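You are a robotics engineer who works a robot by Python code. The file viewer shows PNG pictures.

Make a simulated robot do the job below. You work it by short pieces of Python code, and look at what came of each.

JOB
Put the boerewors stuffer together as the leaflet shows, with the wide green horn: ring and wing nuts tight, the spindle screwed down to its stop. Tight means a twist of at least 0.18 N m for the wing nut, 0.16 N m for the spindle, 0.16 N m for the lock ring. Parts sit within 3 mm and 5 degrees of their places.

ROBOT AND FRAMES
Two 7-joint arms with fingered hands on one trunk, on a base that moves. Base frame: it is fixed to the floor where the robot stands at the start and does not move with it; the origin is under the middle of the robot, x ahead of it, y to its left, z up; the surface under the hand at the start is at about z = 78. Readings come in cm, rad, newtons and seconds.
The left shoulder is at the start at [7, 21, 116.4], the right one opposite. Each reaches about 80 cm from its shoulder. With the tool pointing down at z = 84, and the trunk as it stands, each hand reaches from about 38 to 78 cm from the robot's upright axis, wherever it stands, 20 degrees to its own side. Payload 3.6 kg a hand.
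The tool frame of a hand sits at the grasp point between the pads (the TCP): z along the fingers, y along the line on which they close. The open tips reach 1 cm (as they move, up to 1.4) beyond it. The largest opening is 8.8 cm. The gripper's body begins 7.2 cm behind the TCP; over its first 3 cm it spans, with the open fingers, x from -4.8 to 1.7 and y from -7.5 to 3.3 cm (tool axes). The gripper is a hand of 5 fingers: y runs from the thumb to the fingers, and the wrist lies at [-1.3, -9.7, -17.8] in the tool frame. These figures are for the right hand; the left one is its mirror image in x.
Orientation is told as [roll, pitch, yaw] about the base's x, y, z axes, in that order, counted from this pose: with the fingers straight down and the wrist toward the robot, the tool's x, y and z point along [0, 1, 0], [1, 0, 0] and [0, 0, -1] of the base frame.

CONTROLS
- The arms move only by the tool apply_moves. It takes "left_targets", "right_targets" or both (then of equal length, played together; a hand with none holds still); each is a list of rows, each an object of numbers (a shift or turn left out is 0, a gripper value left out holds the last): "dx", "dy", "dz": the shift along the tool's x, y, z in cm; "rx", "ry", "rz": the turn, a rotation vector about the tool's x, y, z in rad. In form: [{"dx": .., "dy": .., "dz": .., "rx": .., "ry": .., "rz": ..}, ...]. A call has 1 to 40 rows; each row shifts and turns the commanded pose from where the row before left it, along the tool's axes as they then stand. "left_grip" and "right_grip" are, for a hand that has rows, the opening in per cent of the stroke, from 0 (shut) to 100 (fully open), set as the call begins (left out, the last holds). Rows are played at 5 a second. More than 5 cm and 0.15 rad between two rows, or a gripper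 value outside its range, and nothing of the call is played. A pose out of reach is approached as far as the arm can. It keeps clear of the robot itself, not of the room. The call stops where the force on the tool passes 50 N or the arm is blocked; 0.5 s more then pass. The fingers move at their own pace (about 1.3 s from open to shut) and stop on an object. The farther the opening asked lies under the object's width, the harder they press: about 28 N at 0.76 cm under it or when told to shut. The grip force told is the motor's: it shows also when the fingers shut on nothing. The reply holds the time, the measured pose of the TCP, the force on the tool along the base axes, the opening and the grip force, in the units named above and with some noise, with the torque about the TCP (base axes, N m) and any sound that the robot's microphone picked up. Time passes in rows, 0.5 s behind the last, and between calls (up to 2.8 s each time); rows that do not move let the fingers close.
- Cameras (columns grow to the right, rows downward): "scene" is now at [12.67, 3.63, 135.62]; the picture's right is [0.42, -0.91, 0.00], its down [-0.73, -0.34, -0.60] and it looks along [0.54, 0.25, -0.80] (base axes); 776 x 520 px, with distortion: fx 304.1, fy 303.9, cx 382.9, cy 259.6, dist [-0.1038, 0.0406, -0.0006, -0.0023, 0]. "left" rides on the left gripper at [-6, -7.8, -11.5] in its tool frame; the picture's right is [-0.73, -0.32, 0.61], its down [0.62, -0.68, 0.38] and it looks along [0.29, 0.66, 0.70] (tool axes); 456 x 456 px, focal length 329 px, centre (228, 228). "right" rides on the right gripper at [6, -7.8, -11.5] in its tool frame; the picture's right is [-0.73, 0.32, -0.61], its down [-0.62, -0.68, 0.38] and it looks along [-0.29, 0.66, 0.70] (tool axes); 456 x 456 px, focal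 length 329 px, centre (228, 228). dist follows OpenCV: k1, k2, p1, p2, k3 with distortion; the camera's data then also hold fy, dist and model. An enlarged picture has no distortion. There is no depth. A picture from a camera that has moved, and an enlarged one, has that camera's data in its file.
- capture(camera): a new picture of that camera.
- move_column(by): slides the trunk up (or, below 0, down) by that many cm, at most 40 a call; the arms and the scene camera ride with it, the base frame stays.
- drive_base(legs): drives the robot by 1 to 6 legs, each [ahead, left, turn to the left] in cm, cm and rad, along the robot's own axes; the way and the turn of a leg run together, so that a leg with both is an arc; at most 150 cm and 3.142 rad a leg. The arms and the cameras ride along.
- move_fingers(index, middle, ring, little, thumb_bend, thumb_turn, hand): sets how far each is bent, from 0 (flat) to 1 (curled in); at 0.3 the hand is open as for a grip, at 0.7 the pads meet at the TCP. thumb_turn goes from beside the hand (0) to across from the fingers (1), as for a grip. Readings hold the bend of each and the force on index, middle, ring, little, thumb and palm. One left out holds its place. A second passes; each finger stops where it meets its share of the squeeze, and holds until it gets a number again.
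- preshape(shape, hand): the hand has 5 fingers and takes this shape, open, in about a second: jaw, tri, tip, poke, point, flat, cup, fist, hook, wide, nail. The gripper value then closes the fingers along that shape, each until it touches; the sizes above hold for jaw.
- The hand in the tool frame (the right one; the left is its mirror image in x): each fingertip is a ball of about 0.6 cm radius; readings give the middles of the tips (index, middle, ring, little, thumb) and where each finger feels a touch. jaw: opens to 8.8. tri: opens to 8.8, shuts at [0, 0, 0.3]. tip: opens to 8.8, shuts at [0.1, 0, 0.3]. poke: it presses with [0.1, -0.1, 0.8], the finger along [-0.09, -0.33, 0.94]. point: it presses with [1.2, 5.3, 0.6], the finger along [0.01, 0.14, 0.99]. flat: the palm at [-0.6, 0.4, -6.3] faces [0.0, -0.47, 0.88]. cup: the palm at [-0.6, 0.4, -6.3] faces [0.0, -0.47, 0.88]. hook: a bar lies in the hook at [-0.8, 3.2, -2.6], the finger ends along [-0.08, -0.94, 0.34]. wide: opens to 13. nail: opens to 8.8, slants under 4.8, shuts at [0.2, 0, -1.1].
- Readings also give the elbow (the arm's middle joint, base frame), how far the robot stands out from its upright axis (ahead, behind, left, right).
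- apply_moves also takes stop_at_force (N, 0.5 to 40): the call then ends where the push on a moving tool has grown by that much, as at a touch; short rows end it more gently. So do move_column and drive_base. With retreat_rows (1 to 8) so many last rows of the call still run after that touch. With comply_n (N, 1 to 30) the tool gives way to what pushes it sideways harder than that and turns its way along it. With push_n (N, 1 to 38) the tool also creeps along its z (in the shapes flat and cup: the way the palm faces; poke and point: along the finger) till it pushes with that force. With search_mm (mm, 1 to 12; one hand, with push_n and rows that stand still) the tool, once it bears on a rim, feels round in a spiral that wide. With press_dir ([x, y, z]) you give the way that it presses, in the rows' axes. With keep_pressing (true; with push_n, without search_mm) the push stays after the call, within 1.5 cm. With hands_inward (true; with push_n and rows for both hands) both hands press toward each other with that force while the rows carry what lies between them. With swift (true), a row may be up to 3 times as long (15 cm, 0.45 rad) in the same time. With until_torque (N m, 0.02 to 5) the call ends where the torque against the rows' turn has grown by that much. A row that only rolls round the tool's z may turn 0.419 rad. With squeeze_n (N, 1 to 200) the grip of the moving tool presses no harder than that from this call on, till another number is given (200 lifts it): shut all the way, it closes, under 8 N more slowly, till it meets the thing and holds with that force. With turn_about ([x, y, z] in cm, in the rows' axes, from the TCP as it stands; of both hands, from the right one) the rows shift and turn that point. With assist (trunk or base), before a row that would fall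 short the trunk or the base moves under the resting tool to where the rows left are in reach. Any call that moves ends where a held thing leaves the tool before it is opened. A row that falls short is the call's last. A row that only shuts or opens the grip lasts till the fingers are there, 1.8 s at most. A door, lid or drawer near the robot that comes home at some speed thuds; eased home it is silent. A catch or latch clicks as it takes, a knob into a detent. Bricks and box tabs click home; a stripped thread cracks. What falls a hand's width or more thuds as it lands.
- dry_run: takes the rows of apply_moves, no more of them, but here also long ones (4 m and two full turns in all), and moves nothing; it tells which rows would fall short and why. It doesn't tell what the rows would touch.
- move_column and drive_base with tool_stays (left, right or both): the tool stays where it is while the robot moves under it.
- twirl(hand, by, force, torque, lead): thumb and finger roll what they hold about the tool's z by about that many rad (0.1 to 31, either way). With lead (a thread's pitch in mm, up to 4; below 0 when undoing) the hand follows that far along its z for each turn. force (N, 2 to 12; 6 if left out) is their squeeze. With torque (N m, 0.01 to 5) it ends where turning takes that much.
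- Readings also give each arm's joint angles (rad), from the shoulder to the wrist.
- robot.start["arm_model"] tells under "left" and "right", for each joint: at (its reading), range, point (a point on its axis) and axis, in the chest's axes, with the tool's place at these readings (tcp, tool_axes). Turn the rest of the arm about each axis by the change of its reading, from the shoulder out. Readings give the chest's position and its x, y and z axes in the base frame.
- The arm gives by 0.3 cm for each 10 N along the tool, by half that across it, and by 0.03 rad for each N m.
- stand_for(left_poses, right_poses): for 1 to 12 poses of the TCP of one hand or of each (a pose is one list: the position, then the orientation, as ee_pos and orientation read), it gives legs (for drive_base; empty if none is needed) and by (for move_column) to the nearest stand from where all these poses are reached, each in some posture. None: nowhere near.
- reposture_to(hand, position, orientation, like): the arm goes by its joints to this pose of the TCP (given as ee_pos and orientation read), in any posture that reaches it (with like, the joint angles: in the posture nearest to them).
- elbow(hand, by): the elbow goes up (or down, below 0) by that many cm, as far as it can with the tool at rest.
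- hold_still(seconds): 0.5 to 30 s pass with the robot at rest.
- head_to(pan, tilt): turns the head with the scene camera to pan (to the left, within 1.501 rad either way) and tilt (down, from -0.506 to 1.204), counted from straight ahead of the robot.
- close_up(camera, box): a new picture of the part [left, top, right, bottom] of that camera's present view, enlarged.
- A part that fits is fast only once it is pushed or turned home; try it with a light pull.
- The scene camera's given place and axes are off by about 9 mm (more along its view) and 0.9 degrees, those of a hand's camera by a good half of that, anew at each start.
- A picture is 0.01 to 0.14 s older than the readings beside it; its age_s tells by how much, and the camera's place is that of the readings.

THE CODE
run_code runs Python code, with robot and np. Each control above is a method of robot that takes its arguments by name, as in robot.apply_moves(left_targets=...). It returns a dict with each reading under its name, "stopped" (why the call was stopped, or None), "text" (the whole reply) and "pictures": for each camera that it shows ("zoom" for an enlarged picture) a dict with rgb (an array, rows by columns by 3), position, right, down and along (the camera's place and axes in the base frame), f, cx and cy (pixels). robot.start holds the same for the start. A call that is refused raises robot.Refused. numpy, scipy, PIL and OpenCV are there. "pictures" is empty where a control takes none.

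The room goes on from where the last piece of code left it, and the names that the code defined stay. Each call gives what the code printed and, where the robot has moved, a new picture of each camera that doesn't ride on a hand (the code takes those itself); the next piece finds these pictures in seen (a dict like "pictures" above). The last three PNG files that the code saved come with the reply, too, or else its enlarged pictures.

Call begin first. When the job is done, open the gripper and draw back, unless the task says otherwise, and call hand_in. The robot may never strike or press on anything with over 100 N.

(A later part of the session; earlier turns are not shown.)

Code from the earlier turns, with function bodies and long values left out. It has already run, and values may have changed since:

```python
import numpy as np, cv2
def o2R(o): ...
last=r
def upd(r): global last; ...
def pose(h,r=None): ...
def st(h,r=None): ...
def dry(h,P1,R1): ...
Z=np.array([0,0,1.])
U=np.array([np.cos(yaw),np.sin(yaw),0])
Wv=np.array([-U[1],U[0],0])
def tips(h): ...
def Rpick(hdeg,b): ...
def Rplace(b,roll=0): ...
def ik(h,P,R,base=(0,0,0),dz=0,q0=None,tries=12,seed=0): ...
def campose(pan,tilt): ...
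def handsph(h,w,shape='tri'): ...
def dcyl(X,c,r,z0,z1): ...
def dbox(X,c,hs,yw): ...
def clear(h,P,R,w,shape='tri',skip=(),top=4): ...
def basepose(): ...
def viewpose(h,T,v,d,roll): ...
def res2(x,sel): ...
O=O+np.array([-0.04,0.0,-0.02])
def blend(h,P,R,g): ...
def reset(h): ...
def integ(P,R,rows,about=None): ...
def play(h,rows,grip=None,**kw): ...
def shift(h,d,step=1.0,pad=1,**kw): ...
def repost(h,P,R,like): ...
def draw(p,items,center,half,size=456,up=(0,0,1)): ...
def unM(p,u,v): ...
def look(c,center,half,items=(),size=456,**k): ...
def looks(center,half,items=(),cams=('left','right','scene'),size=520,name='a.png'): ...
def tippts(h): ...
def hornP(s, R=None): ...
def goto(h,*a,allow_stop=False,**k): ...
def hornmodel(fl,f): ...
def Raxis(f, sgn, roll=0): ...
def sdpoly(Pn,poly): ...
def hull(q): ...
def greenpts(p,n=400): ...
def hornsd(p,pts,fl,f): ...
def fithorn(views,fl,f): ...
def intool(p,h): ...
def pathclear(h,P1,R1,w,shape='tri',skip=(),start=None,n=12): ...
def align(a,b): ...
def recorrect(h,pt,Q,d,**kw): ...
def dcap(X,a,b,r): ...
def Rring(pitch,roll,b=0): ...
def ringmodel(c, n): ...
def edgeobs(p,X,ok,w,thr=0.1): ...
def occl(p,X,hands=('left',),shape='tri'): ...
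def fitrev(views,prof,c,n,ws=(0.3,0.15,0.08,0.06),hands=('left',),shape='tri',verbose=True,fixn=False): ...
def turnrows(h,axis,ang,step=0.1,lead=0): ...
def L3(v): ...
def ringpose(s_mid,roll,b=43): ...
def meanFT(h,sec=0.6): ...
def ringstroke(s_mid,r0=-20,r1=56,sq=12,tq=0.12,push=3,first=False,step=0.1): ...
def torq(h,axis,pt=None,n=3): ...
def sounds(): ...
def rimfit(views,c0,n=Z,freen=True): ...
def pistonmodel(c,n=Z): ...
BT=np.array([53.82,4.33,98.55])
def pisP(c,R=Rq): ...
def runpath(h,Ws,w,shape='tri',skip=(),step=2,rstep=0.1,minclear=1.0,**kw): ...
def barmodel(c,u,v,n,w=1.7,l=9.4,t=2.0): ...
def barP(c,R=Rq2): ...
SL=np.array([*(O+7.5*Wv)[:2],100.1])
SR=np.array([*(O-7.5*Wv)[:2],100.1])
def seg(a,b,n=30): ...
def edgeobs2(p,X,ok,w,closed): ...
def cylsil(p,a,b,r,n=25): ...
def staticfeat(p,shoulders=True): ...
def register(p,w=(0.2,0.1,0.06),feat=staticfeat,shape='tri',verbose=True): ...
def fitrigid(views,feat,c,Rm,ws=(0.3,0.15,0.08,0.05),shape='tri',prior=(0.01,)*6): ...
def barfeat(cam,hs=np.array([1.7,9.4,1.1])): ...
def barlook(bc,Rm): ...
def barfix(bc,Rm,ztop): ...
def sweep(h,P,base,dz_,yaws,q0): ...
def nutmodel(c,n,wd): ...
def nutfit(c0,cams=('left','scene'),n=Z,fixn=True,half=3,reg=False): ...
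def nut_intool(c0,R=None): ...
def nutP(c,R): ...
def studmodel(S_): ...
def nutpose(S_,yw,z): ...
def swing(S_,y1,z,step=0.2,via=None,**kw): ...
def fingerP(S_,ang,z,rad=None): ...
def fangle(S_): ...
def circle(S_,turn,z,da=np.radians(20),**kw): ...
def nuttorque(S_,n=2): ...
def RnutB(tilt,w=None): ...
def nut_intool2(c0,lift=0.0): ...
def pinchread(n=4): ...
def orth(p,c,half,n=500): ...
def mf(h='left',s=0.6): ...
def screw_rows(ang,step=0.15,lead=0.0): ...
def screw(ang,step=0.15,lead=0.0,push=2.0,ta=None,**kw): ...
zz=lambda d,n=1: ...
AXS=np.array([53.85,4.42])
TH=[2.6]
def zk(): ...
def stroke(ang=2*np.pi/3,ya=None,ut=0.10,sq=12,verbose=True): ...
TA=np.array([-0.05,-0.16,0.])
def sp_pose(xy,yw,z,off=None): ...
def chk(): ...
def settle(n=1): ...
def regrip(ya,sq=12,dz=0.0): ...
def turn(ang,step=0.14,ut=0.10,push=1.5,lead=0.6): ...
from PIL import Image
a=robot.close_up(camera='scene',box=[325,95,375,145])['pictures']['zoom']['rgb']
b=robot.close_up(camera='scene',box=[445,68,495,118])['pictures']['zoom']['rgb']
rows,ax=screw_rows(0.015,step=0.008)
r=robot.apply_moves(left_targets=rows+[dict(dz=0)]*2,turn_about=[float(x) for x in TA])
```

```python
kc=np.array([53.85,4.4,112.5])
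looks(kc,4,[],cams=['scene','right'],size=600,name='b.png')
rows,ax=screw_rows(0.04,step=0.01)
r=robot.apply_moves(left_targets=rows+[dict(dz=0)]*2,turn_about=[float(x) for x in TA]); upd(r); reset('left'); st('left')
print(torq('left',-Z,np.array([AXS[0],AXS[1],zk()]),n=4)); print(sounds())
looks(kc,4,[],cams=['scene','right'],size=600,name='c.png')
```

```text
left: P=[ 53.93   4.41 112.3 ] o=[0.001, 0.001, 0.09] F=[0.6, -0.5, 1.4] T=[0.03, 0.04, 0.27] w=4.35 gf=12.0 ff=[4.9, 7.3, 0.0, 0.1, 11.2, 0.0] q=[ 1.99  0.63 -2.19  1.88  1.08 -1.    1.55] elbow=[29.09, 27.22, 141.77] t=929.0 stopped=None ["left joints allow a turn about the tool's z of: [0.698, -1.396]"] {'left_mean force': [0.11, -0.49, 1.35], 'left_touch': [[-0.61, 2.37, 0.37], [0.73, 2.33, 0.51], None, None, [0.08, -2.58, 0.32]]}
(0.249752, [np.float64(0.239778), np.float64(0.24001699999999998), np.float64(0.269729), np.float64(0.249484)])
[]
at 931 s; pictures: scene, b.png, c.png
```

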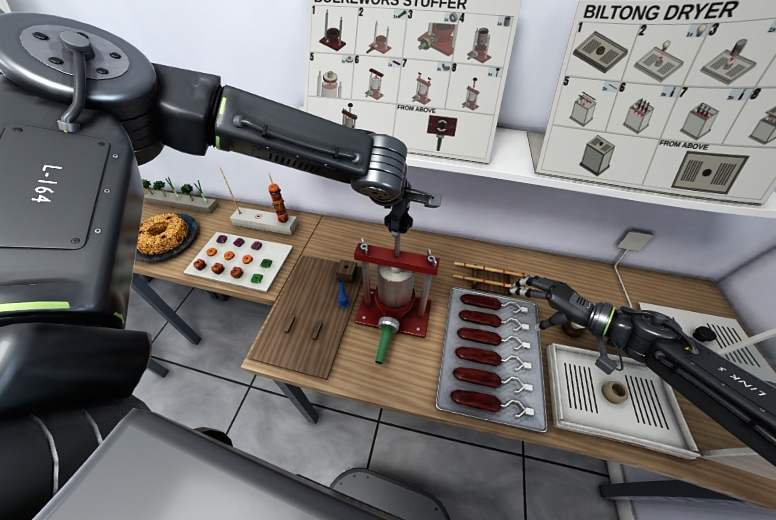

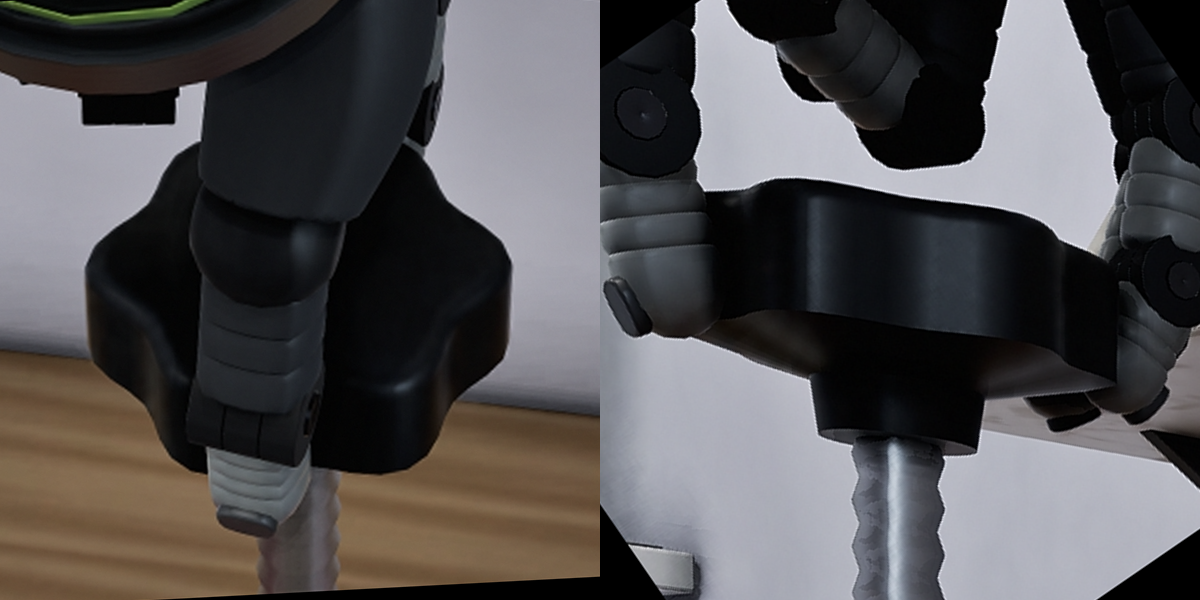

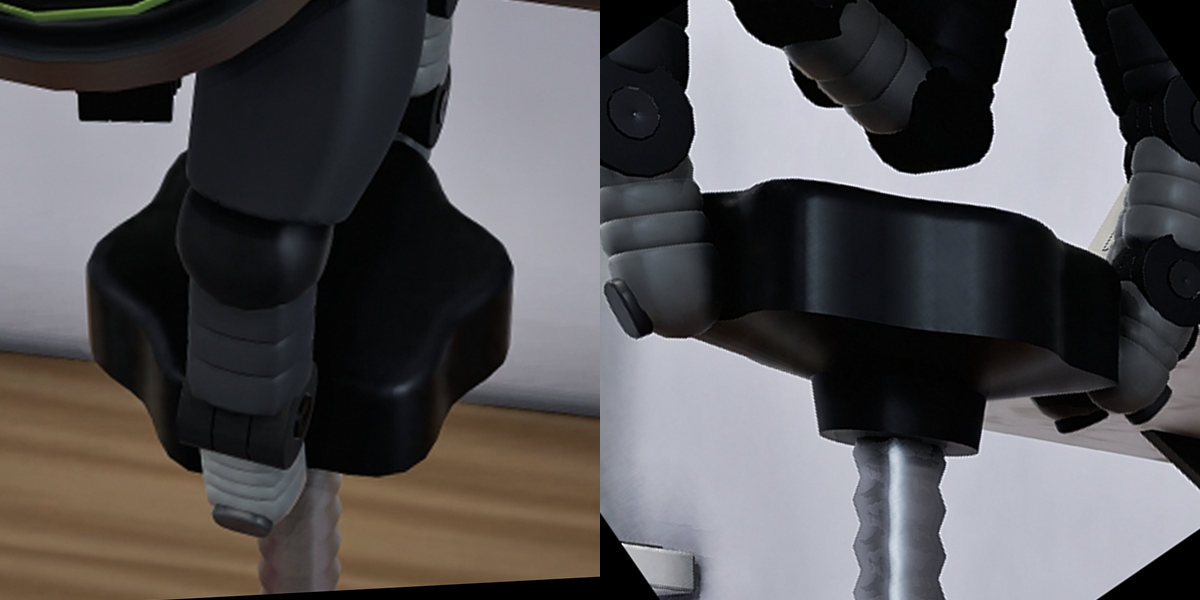

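```python
r=robot.apply_moves(left_targets=[dict(dz=0)]*3,left_grip=90); upd(r); settle(); st('left'); print(sounds())
Pl,Rl=pose('left')
goto('left',Pl+np.array([0,0,5.0]),Rl,step=1.0,quiet=True); st('left')
Wl=[(np.array([46,8,118.0]),o2R([0,0,0.0])),(np.array([38,24,116.0]),o2R([0,0,0.0]))]
for P_,R_ in Wl:
    print(clear('left',P_,R_,8,'tri'), dry('left',P_,R_)[:60])
for P_,R_ in Wl:
    goto('left',P_,R_,step=2,quiet=True)
st('left'); print(sounds())
looks(np.array([53,4.4,97]),20,[],cams=['scene','right'],size=760,name='b.png')
```

```text
left: P=[ 53.93   4.48 112.41] o=[0.003, 0.001, 0.083] F=[0.2, -0.1, -0.2] T=[-0.01, -0.03, -0.03] w=7.98 gf=0.0 ff=[0.0, 0.0, 0.0, 0.0, 0.1, 0.0] q=[ 1.99  0.63 -2.19  1.88  1.08 -0.99  1.54] elbow=[28.99, 27.1, 141.99] t=933.5 stopped=None  {'left_mean force': [0.29, 0.1, 0.31]}
[]
left: P=[ 53.87   4.41 117.21] o=[0.003, 0.003, 0.083] F=[-0.3, 0.2, -0.5] T=[0.02, 0.0, 0.03] w=7.98 gf=0.1 ff=[0.1, 0.0, 0.0, 0.1, 0.1, 0.1] q=[ 2.09  0.65 -2.16  1.89  1.21 -1.03  1.45] elbow=[27.81, 27.6, 144.46] t=935.1 stopped=None ["left joints allow a turn about the tool's z of: [2.094, -1.396]"] 
[('nutL', 12.69, 5), ('shelf', 13.25, 7), ('postL', 14.38, 5), ('bar', 14.82, 5)] every row is in reach
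left fingertips at the last pose, as n
[('nutL', 16.85, 0), ('bar', 18.1, 0), ('postL', 18.81, 0), ('shelf', 19.62, 7)] every row is in reach
left fingertips at the last pose, as n
left: P=[ 38.21  24.09 115.98] o=[0.004, -0.003, -0.002] F=[-1.2, 0.2, -0.2] T=[0.0, -0.01, 0.0] w=7.98 gf=0.1 ff=[0.0, 0.1, 0.0, 0.1, 0.1, 0.0] q=[ 2.19  1.69 -2.11  2.38  1.13 -1.18  0.77] elbow=[4.21, 41.64, 130.92] t=939.3 stopped=None ["left joints allow a turn about the tool's z of: [1.92, -0.349]"] 
[]
at 939 s; pictures: scene, b.png
```

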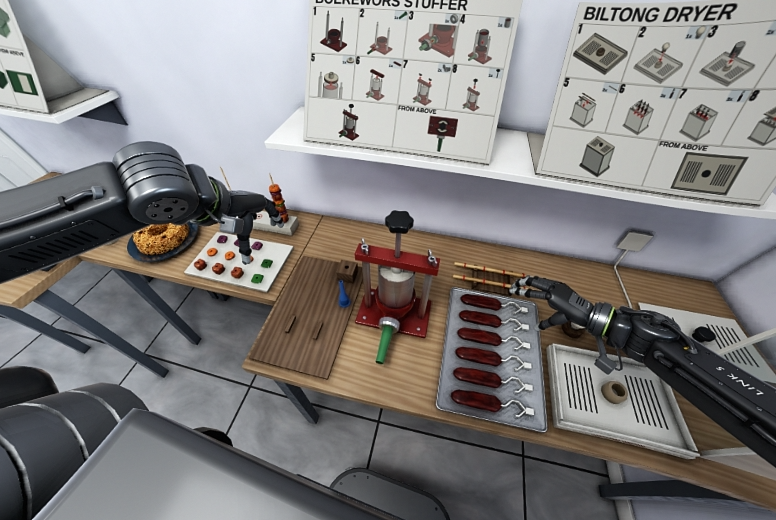

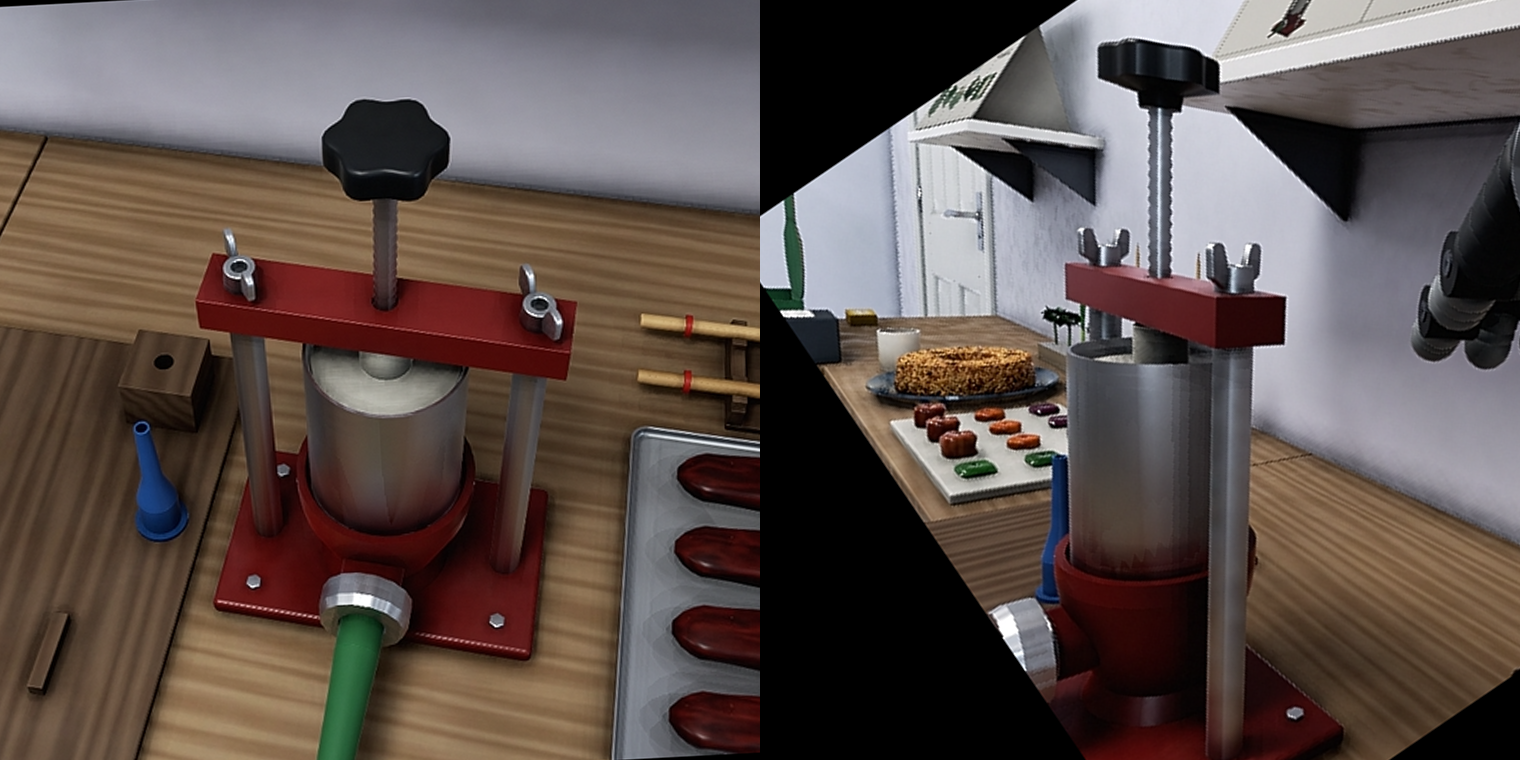

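```python
v=robot.close_up(camera='scene',box=[320,98,380,142])['pictures']['zoom']
im=Image.fromarray(v['rgb'].astype(np.uint8)); print(im.size)
im=im.crop((200,0,560,519)).resize((720,1038),Image.LANCZOS); im.save('c.png')
print(SL,SR,BT,O,U,Wv)
```

```text
(776, 519)
[ 53.15  11.75 100.1 ] [ 54.57  -3.19 100.1 ] [53.82  4.33 98.55] [53.86  4.28 83.55] [1.   0.09 0.  ] [-0.09  1.    0.  ]
at 939 s; pictures: c.png
```

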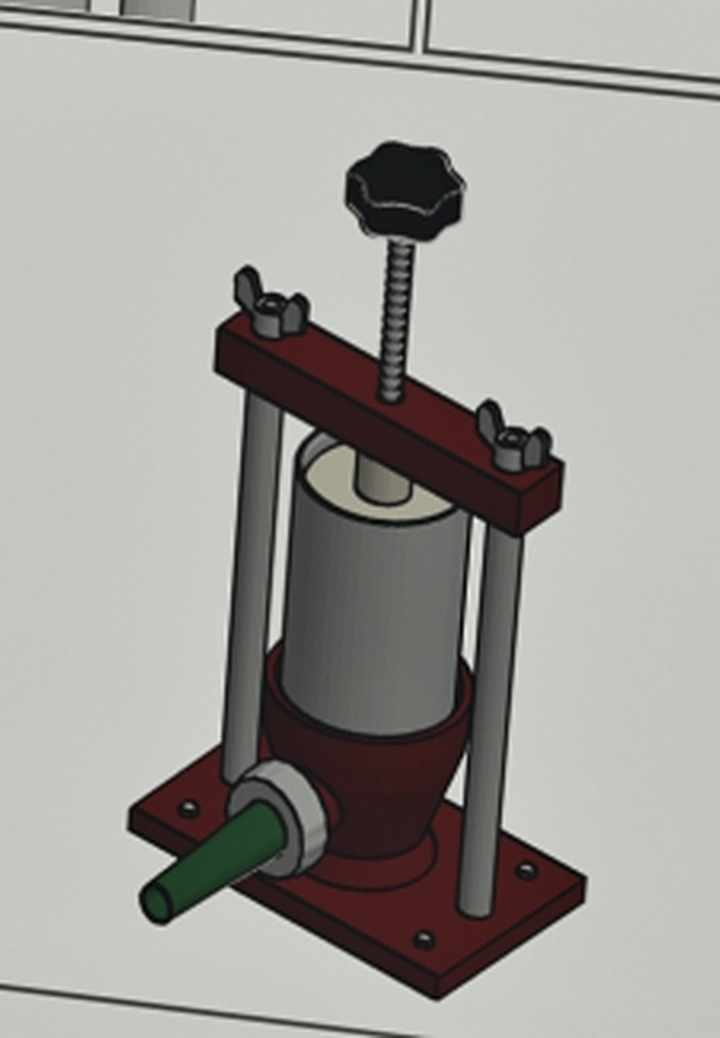

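```python
Pr,Rr=pose('right')
Pt=Pr+np.array([-8,-4,4.0])
print(dry('right',Pt,Rr)[:80])
goto('right',Pt,Rr,step=1.5,quiet=True); st('right'); print(sounds())
looks(np.array([44,3.5,84]),11,[],cams=['scene','right'],size=640,name='b.png')
s0=robot.start['pictures']['scene']['rgb']; s1=robot.capture(camera='scene')['pictures']['scene']['rgb']
Image.fromarray(np.hstack([s0,s1]).astype(np.uint8)).save('c.png')
```

```text
every row is in reach
right fingertips at the last pose, as now bent (base frame
right: P=[ 42.6  -28.48 104.11] o=[0.117, -0.648, 1.1] F=[-0.6, -0.4, -0.1] T=[0.03, 0.01, 0.01] w=8.76 gf=0.1 ff=[0.0, 0.1, 0.1, 0.0, 0.0, 0.0] q=[ 0.69  1.24 -1.19  1.82 -0.3   0.57  1.39] elbow=[13.64, -58.96, 123.92] t=941.4 stopped=None ["right joints allow a turn about the tool's z of: [3.142, -4.712]"] 
[]
at 941 s; pictures: scene, b.png, c.png
```

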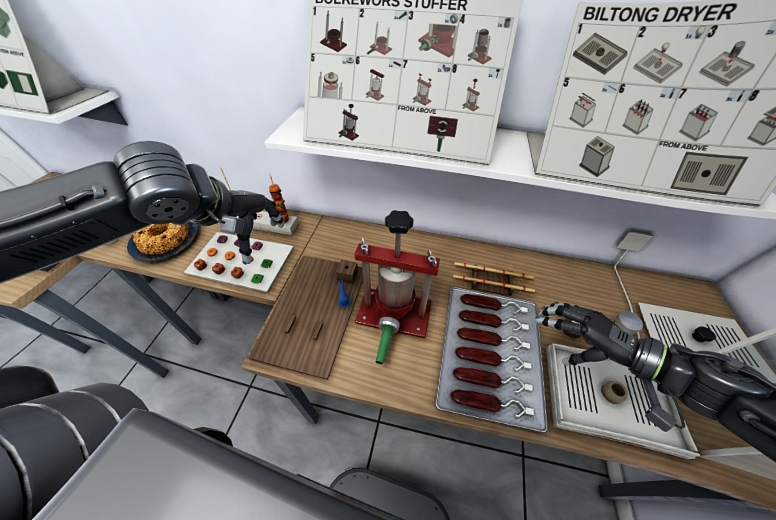

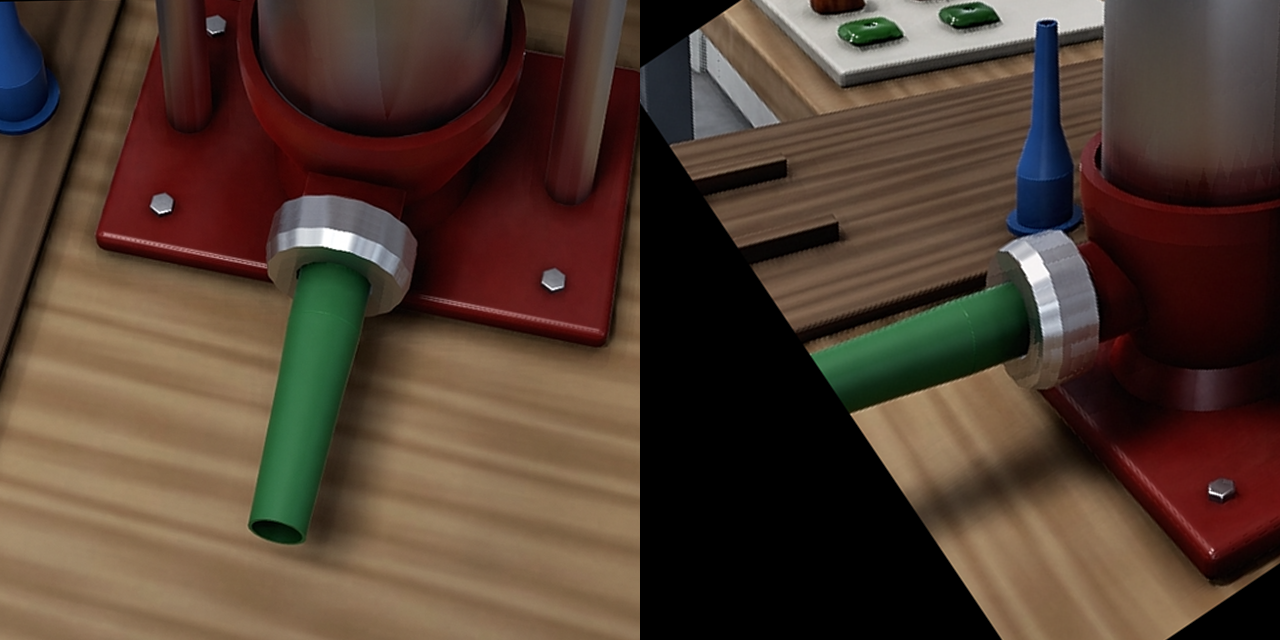

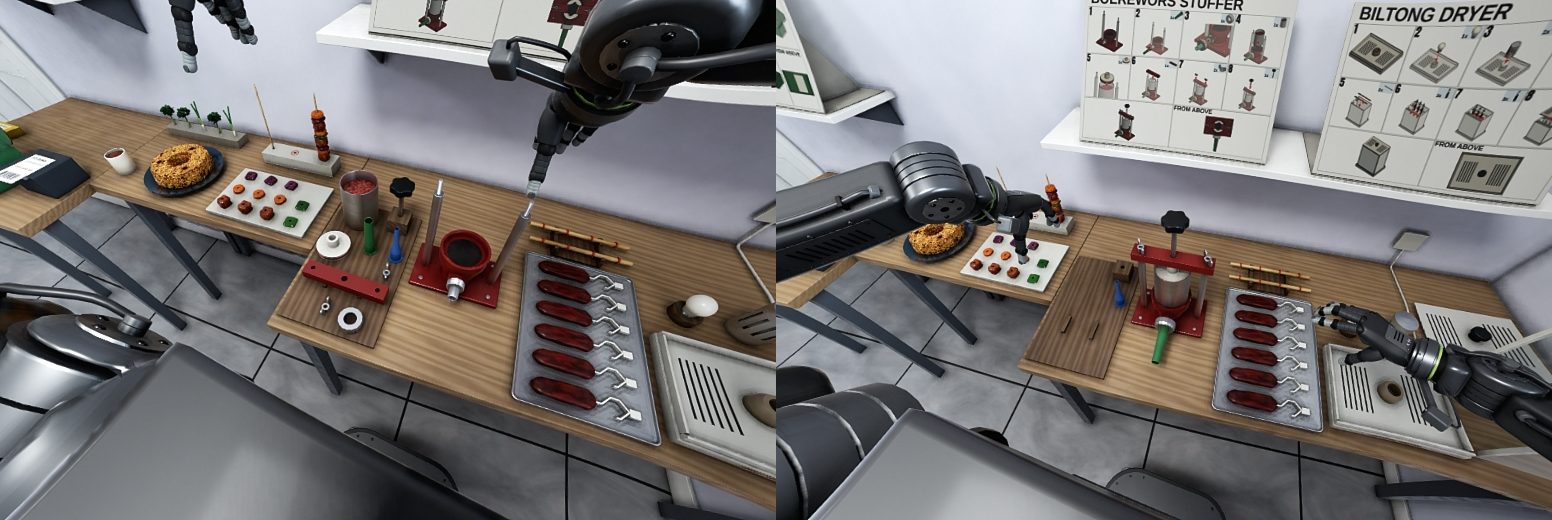

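Request:
hand_in()

```text
Handed in.
```

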